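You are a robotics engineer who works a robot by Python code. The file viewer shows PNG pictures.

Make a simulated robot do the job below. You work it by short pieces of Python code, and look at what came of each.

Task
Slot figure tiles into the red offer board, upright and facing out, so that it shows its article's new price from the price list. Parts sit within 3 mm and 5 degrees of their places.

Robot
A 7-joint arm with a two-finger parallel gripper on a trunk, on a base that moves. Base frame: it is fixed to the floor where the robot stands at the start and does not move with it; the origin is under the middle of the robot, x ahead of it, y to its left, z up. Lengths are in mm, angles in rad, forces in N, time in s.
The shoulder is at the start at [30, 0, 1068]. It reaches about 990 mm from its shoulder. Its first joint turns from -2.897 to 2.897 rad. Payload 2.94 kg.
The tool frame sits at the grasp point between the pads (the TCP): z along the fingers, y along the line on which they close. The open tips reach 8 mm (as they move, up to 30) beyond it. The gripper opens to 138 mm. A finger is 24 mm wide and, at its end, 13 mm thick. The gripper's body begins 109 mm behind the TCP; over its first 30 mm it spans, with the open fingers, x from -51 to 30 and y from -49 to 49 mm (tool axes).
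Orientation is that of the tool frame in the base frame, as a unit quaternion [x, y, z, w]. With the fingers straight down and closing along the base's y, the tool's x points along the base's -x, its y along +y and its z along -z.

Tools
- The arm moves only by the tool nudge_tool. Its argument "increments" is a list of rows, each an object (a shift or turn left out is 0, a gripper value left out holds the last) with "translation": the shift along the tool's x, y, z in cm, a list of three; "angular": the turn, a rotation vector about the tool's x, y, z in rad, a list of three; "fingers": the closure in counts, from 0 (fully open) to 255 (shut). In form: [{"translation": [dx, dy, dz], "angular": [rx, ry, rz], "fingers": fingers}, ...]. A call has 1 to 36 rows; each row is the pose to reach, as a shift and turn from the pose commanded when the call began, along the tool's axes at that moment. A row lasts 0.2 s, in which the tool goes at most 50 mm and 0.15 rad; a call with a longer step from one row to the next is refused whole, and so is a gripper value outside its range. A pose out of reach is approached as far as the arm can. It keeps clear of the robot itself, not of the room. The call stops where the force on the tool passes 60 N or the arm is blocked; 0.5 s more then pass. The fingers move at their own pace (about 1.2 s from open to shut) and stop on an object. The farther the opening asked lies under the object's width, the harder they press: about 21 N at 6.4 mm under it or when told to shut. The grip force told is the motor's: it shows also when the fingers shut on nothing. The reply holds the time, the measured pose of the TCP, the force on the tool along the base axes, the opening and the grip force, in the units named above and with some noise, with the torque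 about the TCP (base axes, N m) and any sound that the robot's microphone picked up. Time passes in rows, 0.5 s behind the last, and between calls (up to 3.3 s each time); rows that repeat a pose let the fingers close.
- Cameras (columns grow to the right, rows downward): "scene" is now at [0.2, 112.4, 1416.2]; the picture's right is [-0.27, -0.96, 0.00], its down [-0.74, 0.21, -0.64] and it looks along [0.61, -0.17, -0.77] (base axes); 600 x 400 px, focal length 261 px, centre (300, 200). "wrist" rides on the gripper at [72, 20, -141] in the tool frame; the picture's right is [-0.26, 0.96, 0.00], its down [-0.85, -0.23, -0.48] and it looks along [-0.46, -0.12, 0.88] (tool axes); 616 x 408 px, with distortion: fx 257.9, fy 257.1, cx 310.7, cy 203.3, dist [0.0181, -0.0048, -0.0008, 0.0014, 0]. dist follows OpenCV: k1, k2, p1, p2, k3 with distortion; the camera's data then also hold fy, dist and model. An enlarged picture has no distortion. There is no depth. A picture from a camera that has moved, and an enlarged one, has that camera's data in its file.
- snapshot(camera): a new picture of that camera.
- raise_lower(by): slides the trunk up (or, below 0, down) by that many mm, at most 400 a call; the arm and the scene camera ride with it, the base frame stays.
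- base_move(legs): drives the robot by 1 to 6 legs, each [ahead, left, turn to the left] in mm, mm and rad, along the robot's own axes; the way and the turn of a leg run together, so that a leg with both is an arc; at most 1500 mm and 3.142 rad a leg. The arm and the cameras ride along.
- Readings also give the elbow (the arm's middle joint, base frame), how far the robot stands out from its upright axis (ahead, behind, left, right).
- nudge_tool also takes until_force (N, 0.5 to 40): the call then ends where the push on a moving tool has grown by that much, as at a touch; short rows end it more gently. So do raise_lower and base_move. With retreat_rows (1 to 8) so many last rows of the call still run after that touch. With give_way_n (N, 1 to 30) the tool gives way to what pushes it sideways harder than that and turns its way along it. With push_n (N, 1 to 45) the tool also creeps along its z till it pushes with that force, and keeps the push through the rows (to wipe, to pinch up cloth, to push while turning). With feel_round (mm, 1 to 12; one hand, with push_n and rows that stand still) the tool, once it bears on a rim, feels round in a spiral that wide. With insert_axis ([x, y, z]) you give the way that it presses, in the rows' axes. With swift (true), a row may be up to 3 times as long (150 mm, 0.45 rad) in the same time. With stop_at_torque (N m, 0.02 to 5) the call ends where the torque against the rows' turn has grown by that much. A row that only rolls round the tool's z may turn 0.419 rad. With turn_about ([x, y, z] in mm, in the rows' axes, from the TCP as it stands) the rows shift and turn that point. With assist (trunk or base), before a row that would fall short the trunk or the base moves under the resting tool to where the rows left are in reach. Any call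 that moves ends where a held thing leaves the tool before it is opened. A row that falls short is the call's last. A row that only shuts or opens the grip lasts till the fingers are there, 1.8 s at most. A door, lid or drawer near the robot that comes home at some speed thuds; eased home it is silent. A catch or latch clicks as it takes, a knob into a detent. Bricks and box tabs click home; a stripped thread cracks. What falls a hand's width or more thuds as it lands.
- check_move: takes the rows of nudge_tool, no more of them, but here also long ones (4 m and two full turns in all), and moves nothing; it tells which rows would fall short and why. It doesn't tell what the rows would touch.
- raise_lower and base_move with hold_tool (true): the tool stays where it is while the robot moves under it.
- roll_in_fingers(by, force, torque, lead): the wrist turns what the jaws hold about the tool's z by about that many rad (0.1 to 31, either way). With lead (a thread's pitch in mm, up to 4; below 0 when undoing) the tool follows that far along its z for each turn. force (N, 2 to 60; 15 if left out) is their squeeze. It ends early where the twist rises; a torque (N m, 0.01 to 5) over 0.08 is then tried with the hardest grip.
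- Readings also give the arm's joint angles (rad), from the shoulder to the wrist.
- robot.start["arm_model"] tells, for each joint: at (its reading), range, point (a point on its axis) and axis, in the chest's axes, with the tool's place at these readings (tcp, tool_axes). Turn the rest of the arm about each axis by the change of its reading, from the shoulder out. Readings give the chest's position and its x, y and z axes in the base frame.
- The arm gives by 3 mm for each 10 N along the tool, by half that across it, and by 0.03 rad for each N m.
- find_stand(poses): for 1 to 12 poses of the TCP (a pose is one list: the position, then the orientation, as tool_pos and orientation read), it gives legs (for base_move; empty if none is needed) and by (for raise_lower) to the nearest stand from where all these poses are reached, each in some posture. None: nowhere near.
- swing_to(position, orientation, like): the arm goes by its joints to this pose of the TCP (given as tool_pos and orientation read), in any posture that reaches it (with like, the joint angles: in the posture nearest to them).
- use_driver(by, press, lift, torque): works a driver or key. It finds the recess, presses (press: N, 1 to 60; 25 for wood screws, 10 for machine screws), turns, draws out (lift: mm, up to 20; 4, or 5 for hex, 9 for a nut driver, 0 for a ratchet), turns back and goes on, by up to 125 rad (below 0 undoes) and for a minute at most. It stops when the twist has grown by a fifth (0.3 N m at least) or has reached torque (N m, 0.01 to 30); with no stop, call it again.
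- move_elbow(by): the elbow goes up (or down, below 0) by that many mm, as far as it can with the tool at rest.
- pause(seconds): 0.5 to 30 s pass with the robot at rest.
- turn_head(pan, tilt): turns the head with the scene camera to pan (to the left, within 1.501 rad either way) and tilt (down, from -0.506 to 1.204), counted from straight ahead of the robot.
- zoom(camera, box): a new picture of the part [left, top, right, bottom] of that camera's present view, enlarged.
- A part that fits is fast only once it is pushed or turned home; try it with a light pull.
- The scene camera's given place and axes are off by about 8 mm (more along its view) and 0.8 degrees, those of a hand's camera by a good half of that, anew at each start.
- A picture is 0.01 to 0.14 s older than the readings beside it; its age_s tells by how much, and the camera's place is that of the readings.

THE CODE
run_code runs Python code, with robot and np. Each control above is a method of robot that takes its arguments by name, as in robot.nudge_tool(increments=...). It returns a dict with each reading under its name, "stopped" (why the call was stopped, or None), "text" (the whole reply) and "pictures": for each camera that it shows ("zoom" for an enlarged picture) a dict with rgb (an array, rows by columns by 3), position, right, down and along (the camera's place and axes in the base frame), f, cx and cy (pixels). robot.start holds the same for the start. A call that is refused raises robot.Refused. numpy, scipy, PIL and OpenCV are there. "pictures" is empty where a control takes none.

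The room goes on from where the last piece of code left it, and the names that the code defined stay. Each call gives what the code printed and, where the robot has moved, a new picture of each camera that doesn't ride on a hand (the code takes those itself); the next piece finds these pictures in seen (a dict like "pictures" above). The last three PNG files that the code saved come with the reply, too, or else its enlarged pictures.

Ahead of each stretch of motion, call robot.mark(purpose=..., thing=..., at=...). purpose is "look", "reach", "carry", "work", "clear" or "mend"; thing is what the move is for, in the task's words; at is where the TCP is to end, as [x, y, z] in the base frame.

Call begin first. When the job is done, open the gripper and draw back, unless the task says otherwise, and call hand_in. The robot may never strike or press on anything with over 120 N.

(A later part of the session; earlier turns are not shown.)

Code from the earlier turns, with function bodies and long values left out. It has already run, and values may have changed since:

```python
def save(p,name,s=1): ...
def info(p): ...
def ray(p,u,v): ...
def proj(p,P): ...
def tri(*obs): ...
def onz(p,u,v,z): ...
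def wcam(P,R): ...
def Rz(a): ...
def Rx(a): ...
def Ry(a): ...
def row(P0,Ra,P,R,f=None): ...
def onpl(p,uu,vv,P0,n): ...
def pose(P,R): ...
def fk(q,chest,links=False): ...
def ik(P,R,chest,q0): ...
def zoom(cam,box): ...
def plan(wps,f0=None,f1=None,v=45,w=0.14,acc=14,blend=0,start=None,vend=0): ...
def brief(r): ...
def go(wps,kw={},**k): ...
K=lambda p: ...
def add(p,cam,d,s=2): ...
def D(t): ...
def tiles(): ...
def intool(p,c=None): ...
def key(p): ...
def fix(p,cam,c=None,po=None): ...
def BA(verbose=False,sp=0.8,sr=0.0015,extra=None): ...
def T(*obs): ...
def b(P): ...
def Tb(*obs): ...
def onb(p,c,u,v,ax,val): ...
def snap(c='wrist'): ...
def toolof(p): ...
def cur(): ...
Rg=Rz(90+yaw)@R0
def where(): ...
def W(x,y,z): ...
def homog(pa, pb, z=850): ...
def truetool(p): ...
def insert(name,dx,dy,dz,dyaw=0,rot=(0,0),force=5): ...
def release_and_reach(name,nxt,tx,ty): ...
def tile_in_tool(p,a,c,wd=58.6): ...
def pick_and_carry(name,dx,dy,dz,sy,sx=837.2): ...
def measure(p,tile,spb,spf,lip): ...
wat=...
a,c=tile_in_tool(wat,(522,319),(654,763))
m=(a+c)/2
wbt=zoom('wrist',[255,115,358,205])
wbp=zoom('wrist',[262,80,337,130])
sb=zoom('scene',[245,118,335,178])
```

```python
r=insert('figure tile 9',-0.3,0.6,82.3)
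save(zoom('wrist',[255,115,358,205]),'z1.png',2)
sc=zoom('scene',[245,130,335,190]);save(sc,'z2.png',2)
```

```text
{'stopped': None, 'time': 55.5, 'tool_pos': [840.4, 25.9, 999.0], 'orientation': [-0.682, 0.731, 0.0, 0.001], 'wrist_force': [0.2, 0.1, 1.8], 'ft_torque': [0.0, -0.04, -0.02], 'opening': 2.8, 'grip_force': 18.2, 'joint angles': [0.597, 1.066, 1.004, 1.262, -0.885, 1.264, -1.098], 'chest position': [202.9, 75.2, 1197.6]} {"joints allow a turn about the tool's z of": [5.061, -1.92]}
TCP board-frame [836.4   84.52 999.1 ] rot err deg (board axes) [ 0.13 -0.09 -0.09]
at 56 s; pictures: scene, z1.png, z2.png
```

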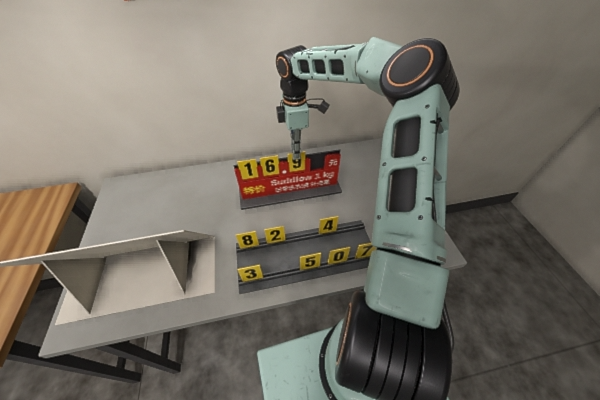

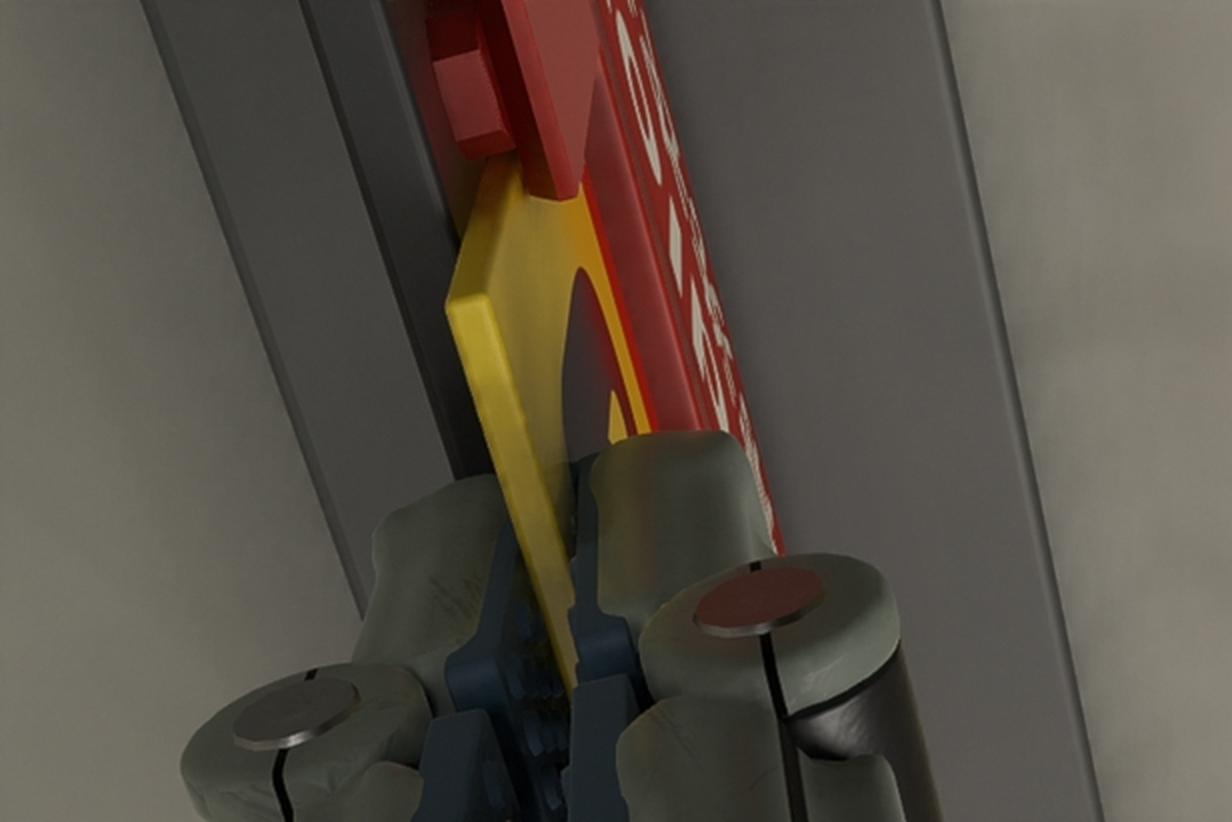

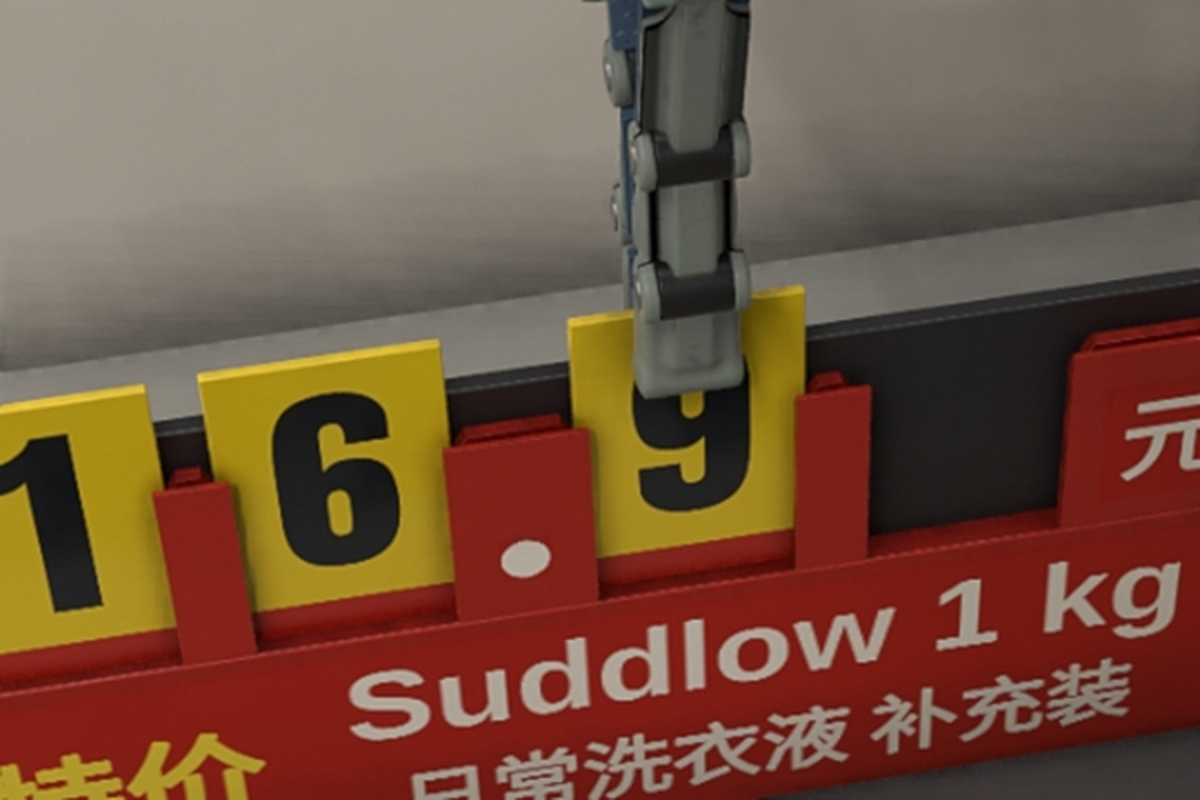

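```python
c=robot.check_move(increments=plan([(W(837,84,1035),Rg),(W(517,25.7,985),Rg),(W(517,25.7,904),Rg)]))['text'];print(c)
if c.startswith('every row'):
    r=release_and_reach('figure tile 9','figure tile 0',517.5,25.7)
    wat=zoom('wrist',[240,85,375,215]);save(wat,'z1.png',2)
```

```text
every row is in reach
{'stopped': None, 'time': 57.4, 'tool_pos': [839.5, 24.7, 1032.9], 'orientation': [-0.683, 0.731, 0.0, 0.001], 'wrist_force': [0.5, 0.5, -0.4], 'ft_torque': [-0.01, -0.02, 0.02], 'opening': 25.1, 'grip_force': 0.1, 'joint angles': [0.606, 1.035, 1.042, 1.239, -0.873, 1.323, -1.107], 'chest position': [202.8, 75.3, 1197.9]} {"joints allow a turn about the tool's z of": [4.887, -1.92]}
{'stopped': None, 'time': 60.2, 'tool_pos': [516.5, -12.5, 933.8], 'orientation': [-0.682, 0.731, 0.002, -0.001], 'wrist_force': [-1.0, -0.1, -0.1], 'ft_torque': [-0.01, -0.02, -0.01], 'opening': 25.1, 'grip_force': 0.0, 'joint angles': [1.262, 0.635, 1.079, 2.468, -1.068, 0.639, -0.81], 'chest position': [203.5, 75.1, 1197.6]} {"joints allow a turn about the tool's z of": [5.934, -2.443]}
TCP board-frame [516.28  23.52 936.33] rot err deg (board axes) [ 0.19  0.33 -0.04]
at 60 s; pictures: scene, z1.png
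```

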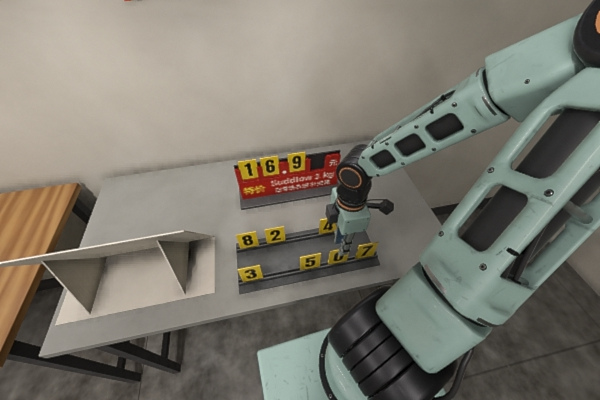

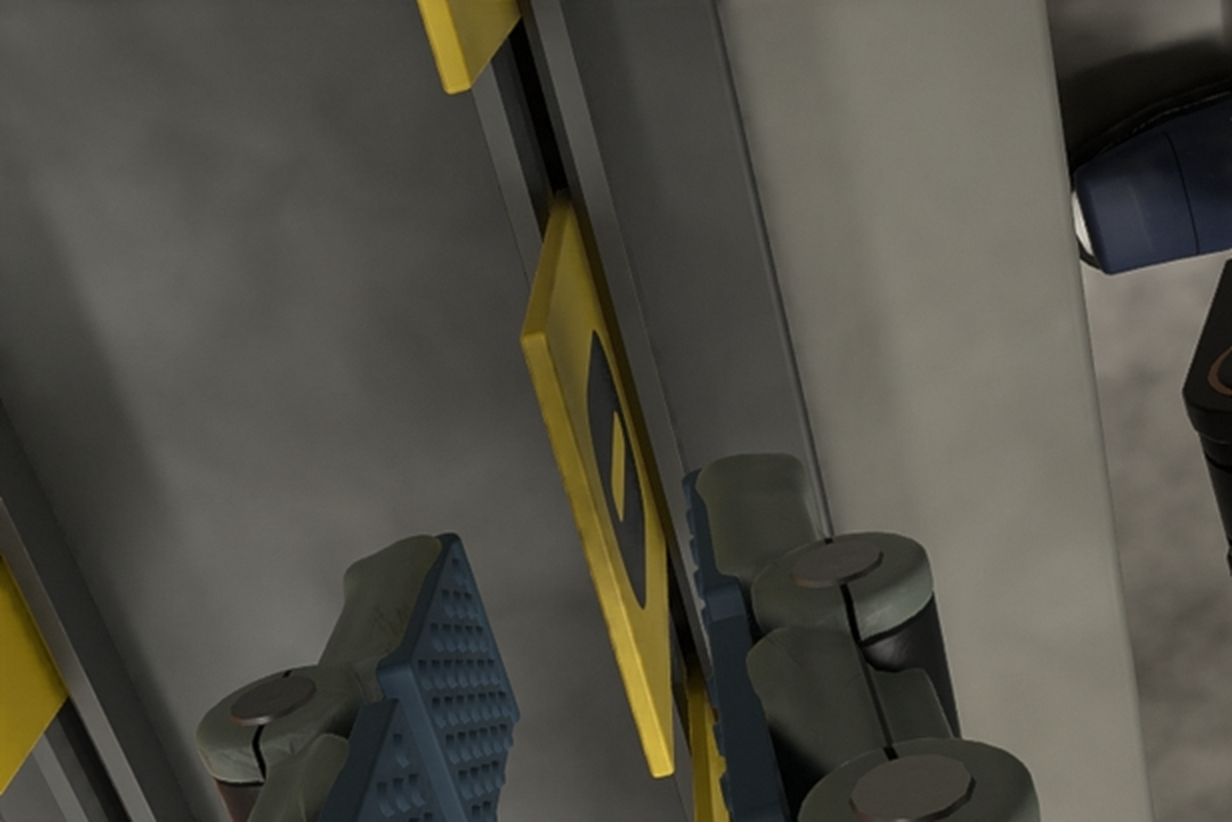

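```python
a,c=tile_in_tool(wat,(533,338),(663,776));m=(a+c)/2;print(a,c)
r=pick_and_carry('figure tile 0',-m[1]-0.4,-m[0],30.5,11.6,sx=836.7)
wbt=zoom('wrist',[255,115,358,205]);save(wbt,'z1.png',2)
wbp=zoom('wrist',[262,80,337,130]);save(wbp,'z3.png',2)
sb=zoom('scene',[258,116,348,176]);save(sb,'z2.png',2)
```

```text
[27.22 -0.55 41.96] [-31.38  -0.56  41.96]
{'stopped': None, 'time': 62.0, 'tool_pos': [517.0, -11.9, 905.6], 'orientation': [-0.685, 0.728, -0.001, -0.002], 'wrist_force': [0.6, 0.4, -0.3], 'ft_torque': [-0.01, -0.01, -0.01], 'opening': 2.8, 'grip_force': 18.7, 'joint angles': [1.141, 0.684, 0.939, 2.471, -1.22, 0.579, -0.681], 'chest position': [203.6, 75.0, 1197.6]} {'mean force': [-0.05, -0.15, 0.14], "joints allow a turn about the tool's z of": [5.934, -2.443]}
TCP board-frame [517.59  25.82 905.99] rot err deg (board axes) [-0.23  0.07  0.38]
{'stopped': None, 'time': 67.0, 'tool_pos': [834.6, -46.4, 1080.6], 'orientation': [-0.682, 0.732, -0.002, 0.0], 'wrist_force': [-0.4, 0.2, -0.2], 'ft_torque': [-0.01, 0.0, 0.03], 'opening': 2.8, 'grip_force': 18.0, 'joint angles': [0.702, 0.988, 1.059, 1.154, -0.831, 1.419, -1.265], 'chest position': [203.6, 75.0, 1197.1]} {"joints allow a turn about the tool's z of": [4.712, -1.745]}
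TCP board-frame [ 834.65   10.77 1080.51] rot err deg (board axes) [-0.02 -0.09 -0.09]
at 67 s; pictures: scene, z1.png, z3.png, z2.png
```

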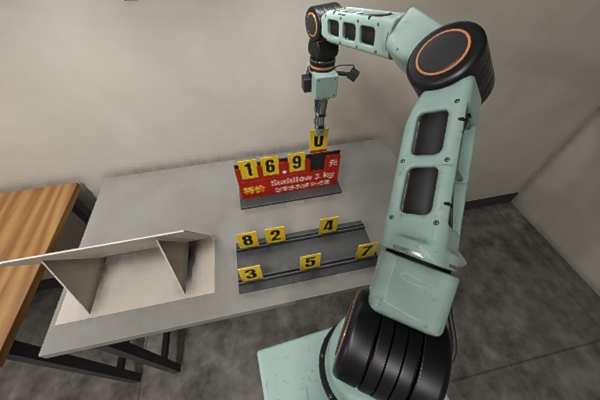

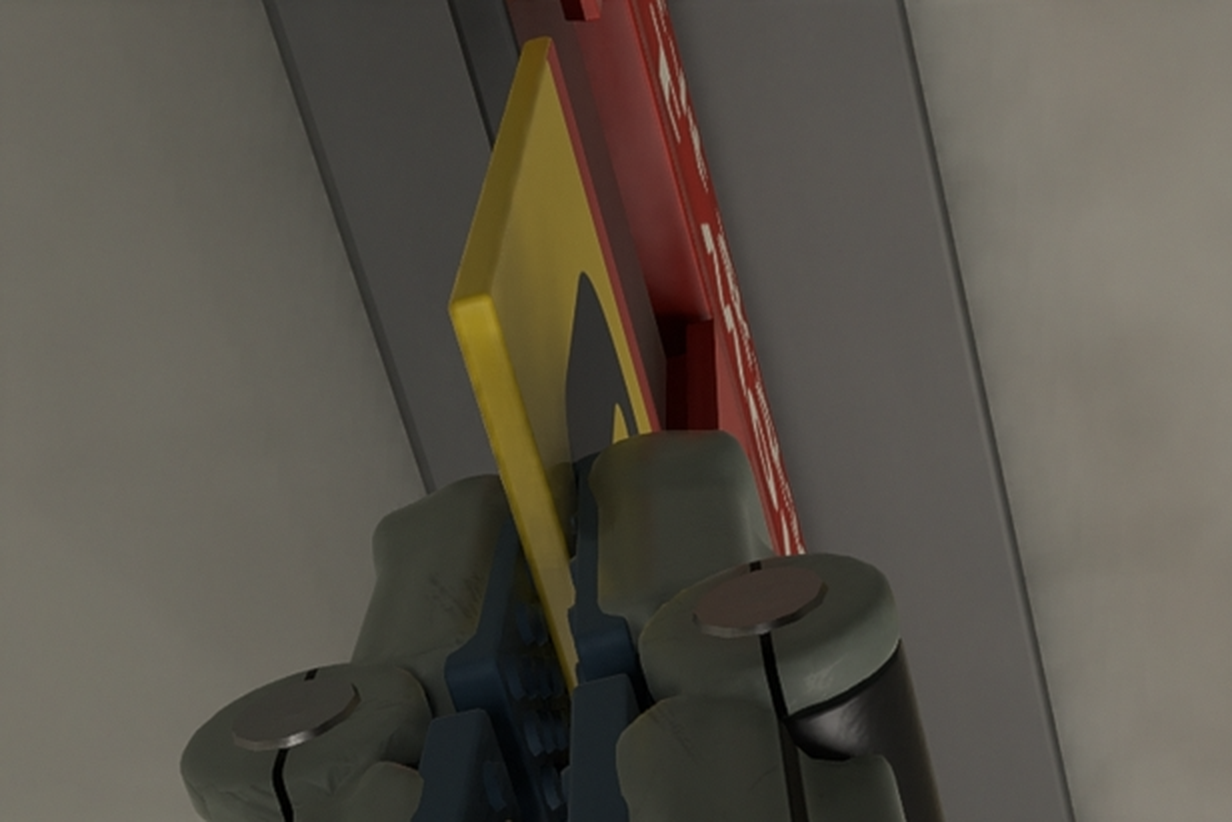

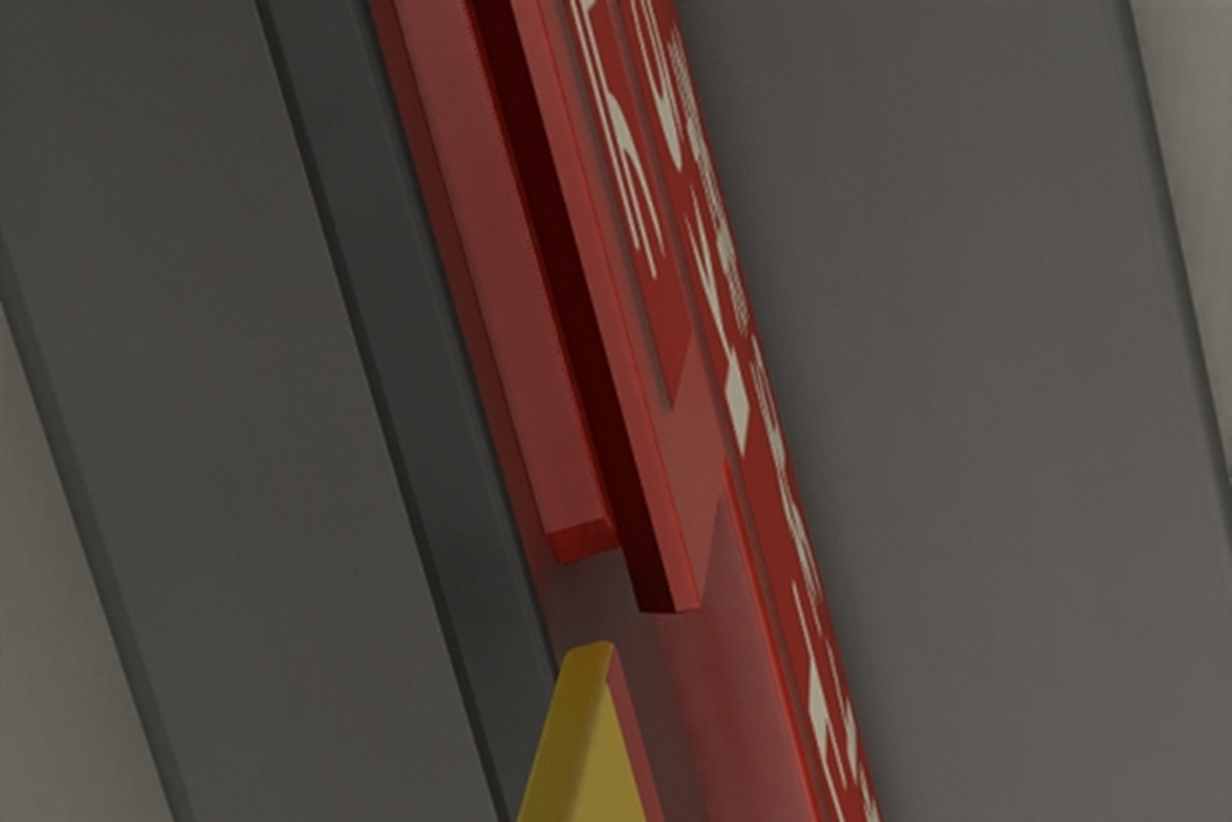

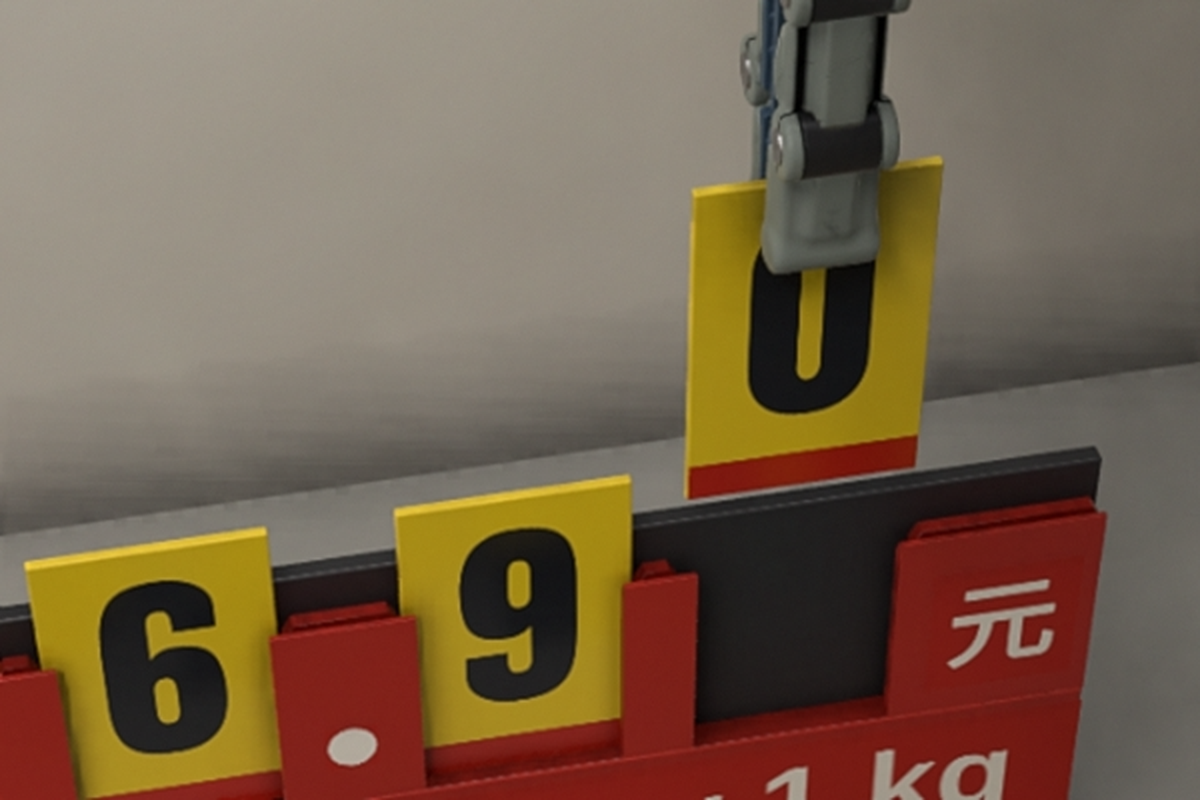

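```python
measure(wbp,(588,646),(545,534),(604,519),(700,606))
for nm,q in dict(BL=(689,499),BR=(914,466),TL=(695,195),TR=(943,162)).items():print(nm,onb(sb,'s',*q,0,834.6))
for nm,q in dict(b=(697,575),a=(898,544),b0=(694,747),a0=(887,717)).items():print(nm,onb(sb,'s',*q,0,831))
```

```text
tile in tool [ 29.5   -0.32 100.7 ] tile [835.08 -18.77 979.82] spacer [837.93 -21.98 958.3 ] [834.31 -21.89 958.3 ] lip [830.16 -15.66 958.3 ]
dx 1.03 dy 0.48 0.31 dz 81.52
BL [834.6   39.61 980.39]
BR [834.6  -18.01 980.36]
TL [ 834.6    39.85 1069.72]
TR [ 834.6   -18.67 1069.51]
b [831.    37.99 958.39]
a [831.   -14.33 958.68]
b0 [831.    37.59 898.2 ]
a0 [831.   -15.3  898.15]
at 67 s; pictures: none, as the robot has not moved
```

```python
r=insert('figure tile 0',0.8,0.5,81.5)
save(zoom('wrist',[255,115,358,205]),'z1.png',2)
sc=zoom('scene',[258,128,348,188]);save(sc,'z2.png',2)
```

```text
{'stopped': None, 'time': 71.1, 'tool_pos': [834.7, -46.6, 1000.4], 'orientation': [-0.682, 0.732, -0.002, 0.0], 'wrist_force': [-0.1, 0.3, -0.7], 'ft_torque': [0.0, 0.05, 0.02], 'opening': 2.8, 'grip_force': 17.8, 'joint angles': [0.705, 1.08, 1.011, 1.232, -0.897, 1.279, -1.218], 'chest position': [203.7, 75.0, 1197.2]} {"joints allow a turn about the tool's z of": [5.061, -1.92]}
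TCP board-frame [ 836.96   11.13 1001.02] rot err deg (board axes) [-0.11 -0.17 -0.22]
at 71 s; pictures: scene, z1.png, z2.png
```

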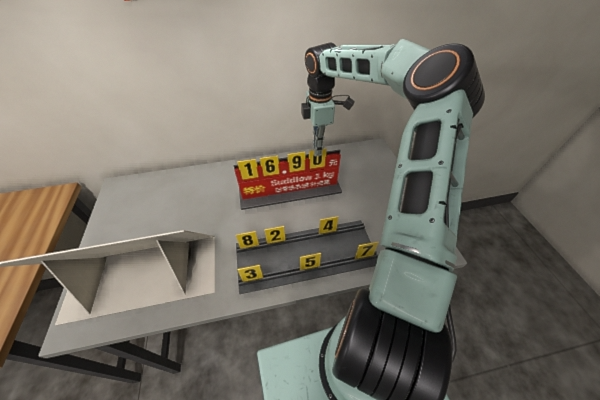

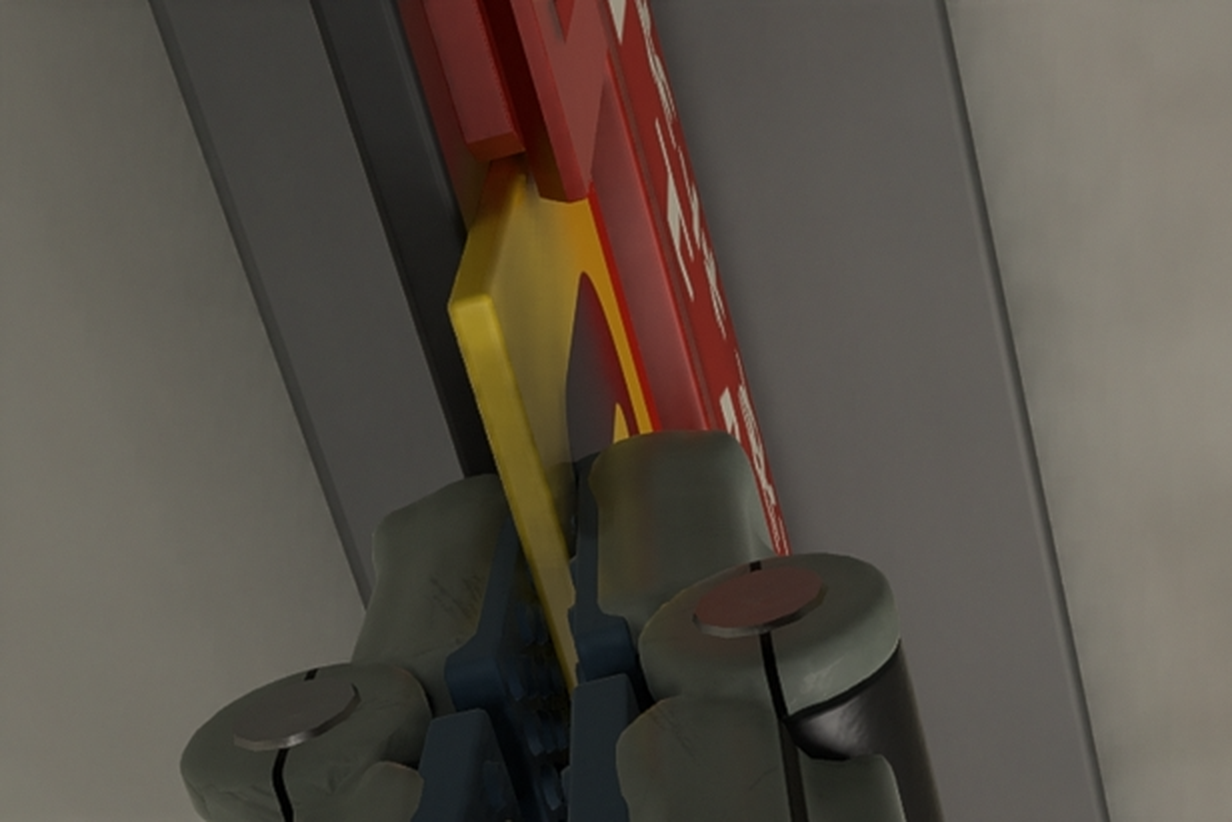

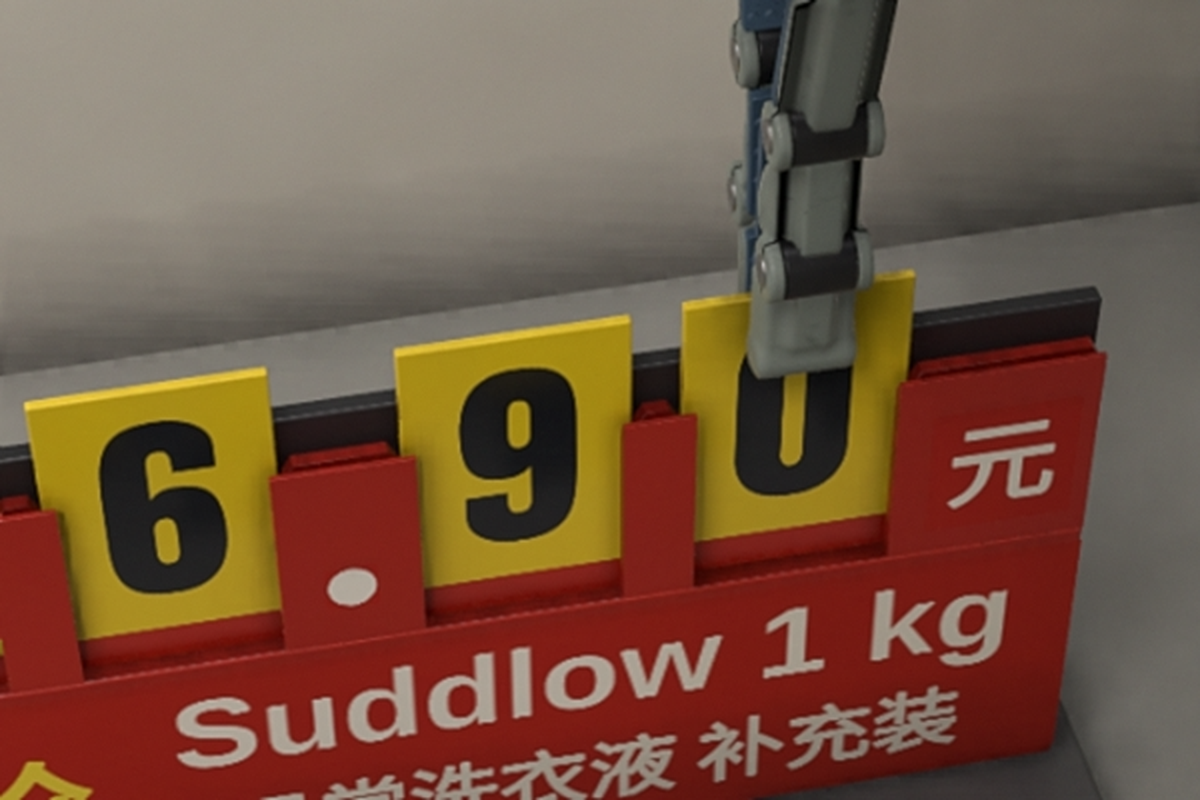

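```python
P,R=cur();g=b(P);E=W(720,g[1],1170)
robot.mark(purpose='clear',thing='figure tile 0',at=E.tolist())
rows=plan([(W(g[0],g[1],1085),R),(E,R)],blend=40,v=36,acc=9)
for q,f in zip(rows,[208,208,200,165,125,85,45,10]+[0]*10): q['fingers']=f
rows[-1]['fingers']=0
r=robot.nudge_tool(increments=[{'fingers':216}]+rows);brief(r)
sf=zoom('scene',[228,138,348,218]);save(sf,'z1.png',2)
save(zoom('scene',[230,200,385,303]),'z2.png',2)
wf=zoom('wrist',[90,90,330,330]);save(wf,'z3.png',2)
```

```text
{'stopped': None, 'time': 74.0, 'tool_pos': [716.6, -39.0, 1169.9], 'orientation': [-0.682, 0.732, -0.002, 0.0], 'wrist_force': [-0.7, -0.5, 0.0], 'ft_torque': [0.0, -0.01, 0.0], 'opening': 137.7, 'grip_force': 0.0, 'joint angles': [1.054, 0.675, 1.278, 1.552, -0.656, 1.405, -1.229], 'chest position': [201.7, 75.3, 1197.6]} {"joints allow a turn about the tool's z of": [4.712, -2.094]}
at 74 s; pictures: scene, z1.png, z2.png, z3.png
```

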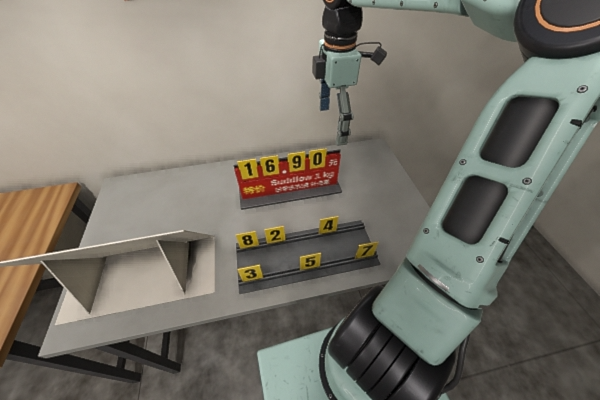

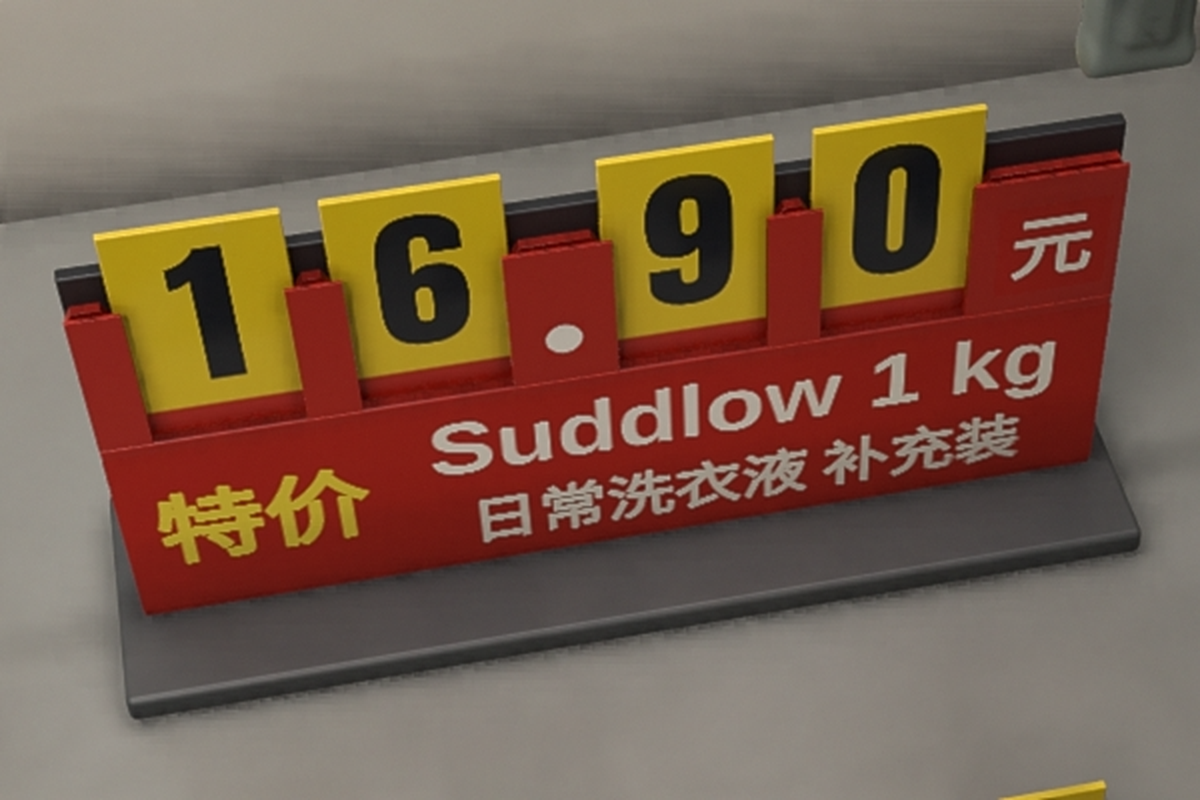

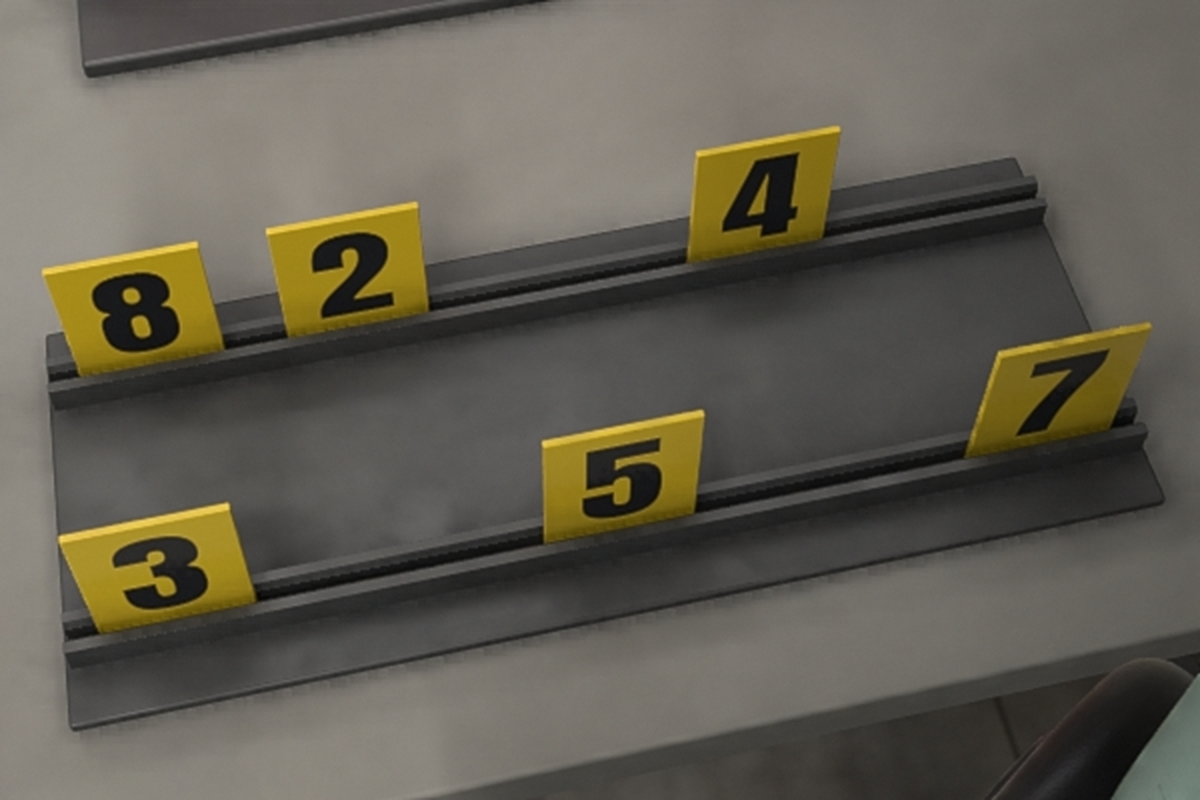

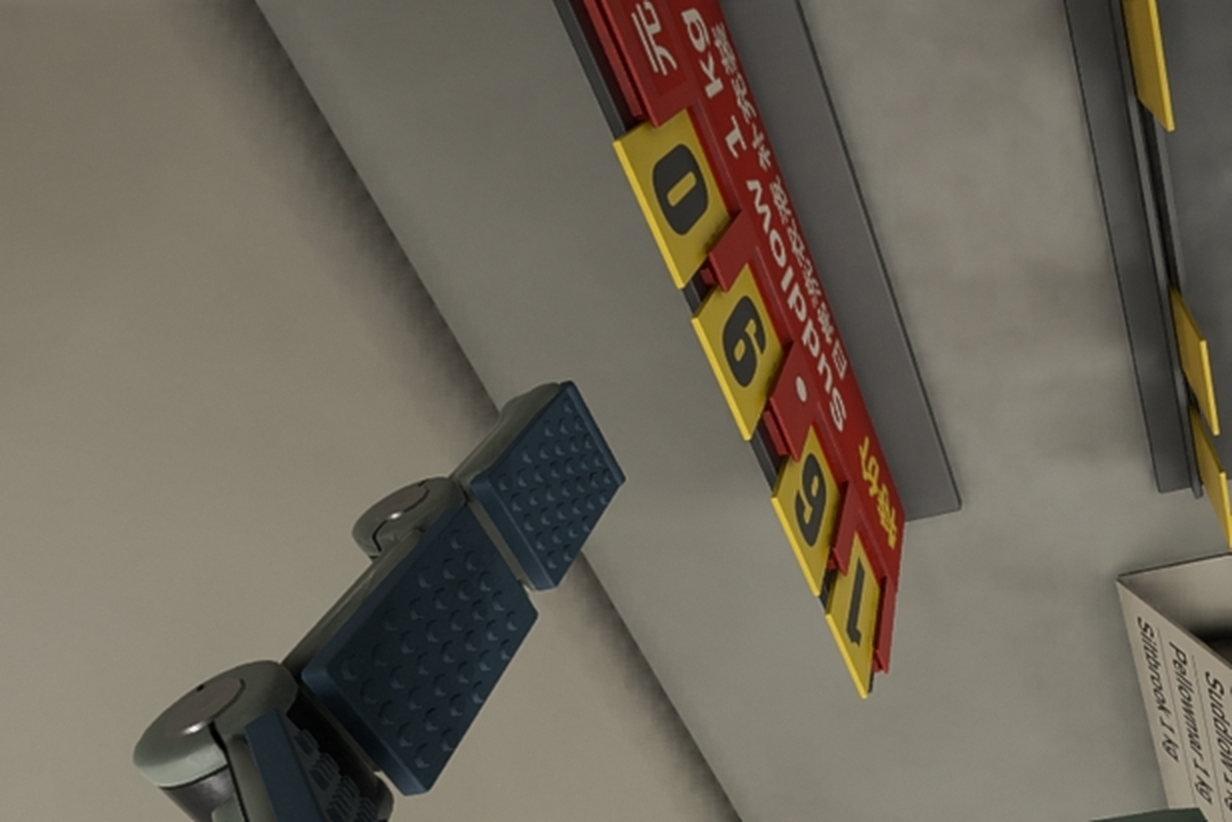

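```python
for t,a,c,l,rr in [('1',(95,240),(279,213),(121,315),(286,290)),('6',(319,205),(500,179),(342,282),(503,257)),('9',(597,165),(773,140),(612,241),(766,218)),('0',(813,134),(987,109),(823,210),(975,188))]:
    A_,C_=onb(sf,'s',*a,0,835.6),onb(sf,'s',*c,0,835.6);L_,R_=onb(sf,'s',*l,0,831),onb(sf,'s',*rr,0,831)
    print(t,'side',round((A_+C_-L_-R_)[1]/2,1),'above floor',round((A_+C_-L_-R_)[2]/2+60-89.5,1),'tilt',round(np.degrees(np.arctan2((A_-C_)[2],(A_-C_)[1])),1))
```

```text
1 side 0.1 above floor -0.7 tilt -0.1
6 side 0.6 above floor 0.1 tilt 0.2
9 side -0.2 above floor -0.3 tilt 0.3
0 side -0.3 above floor -0.0 tilt 0.2
at 74 s; pictures: none, as the robot has not moved
```

Request:
hand_in()

```text
Handed in.
```

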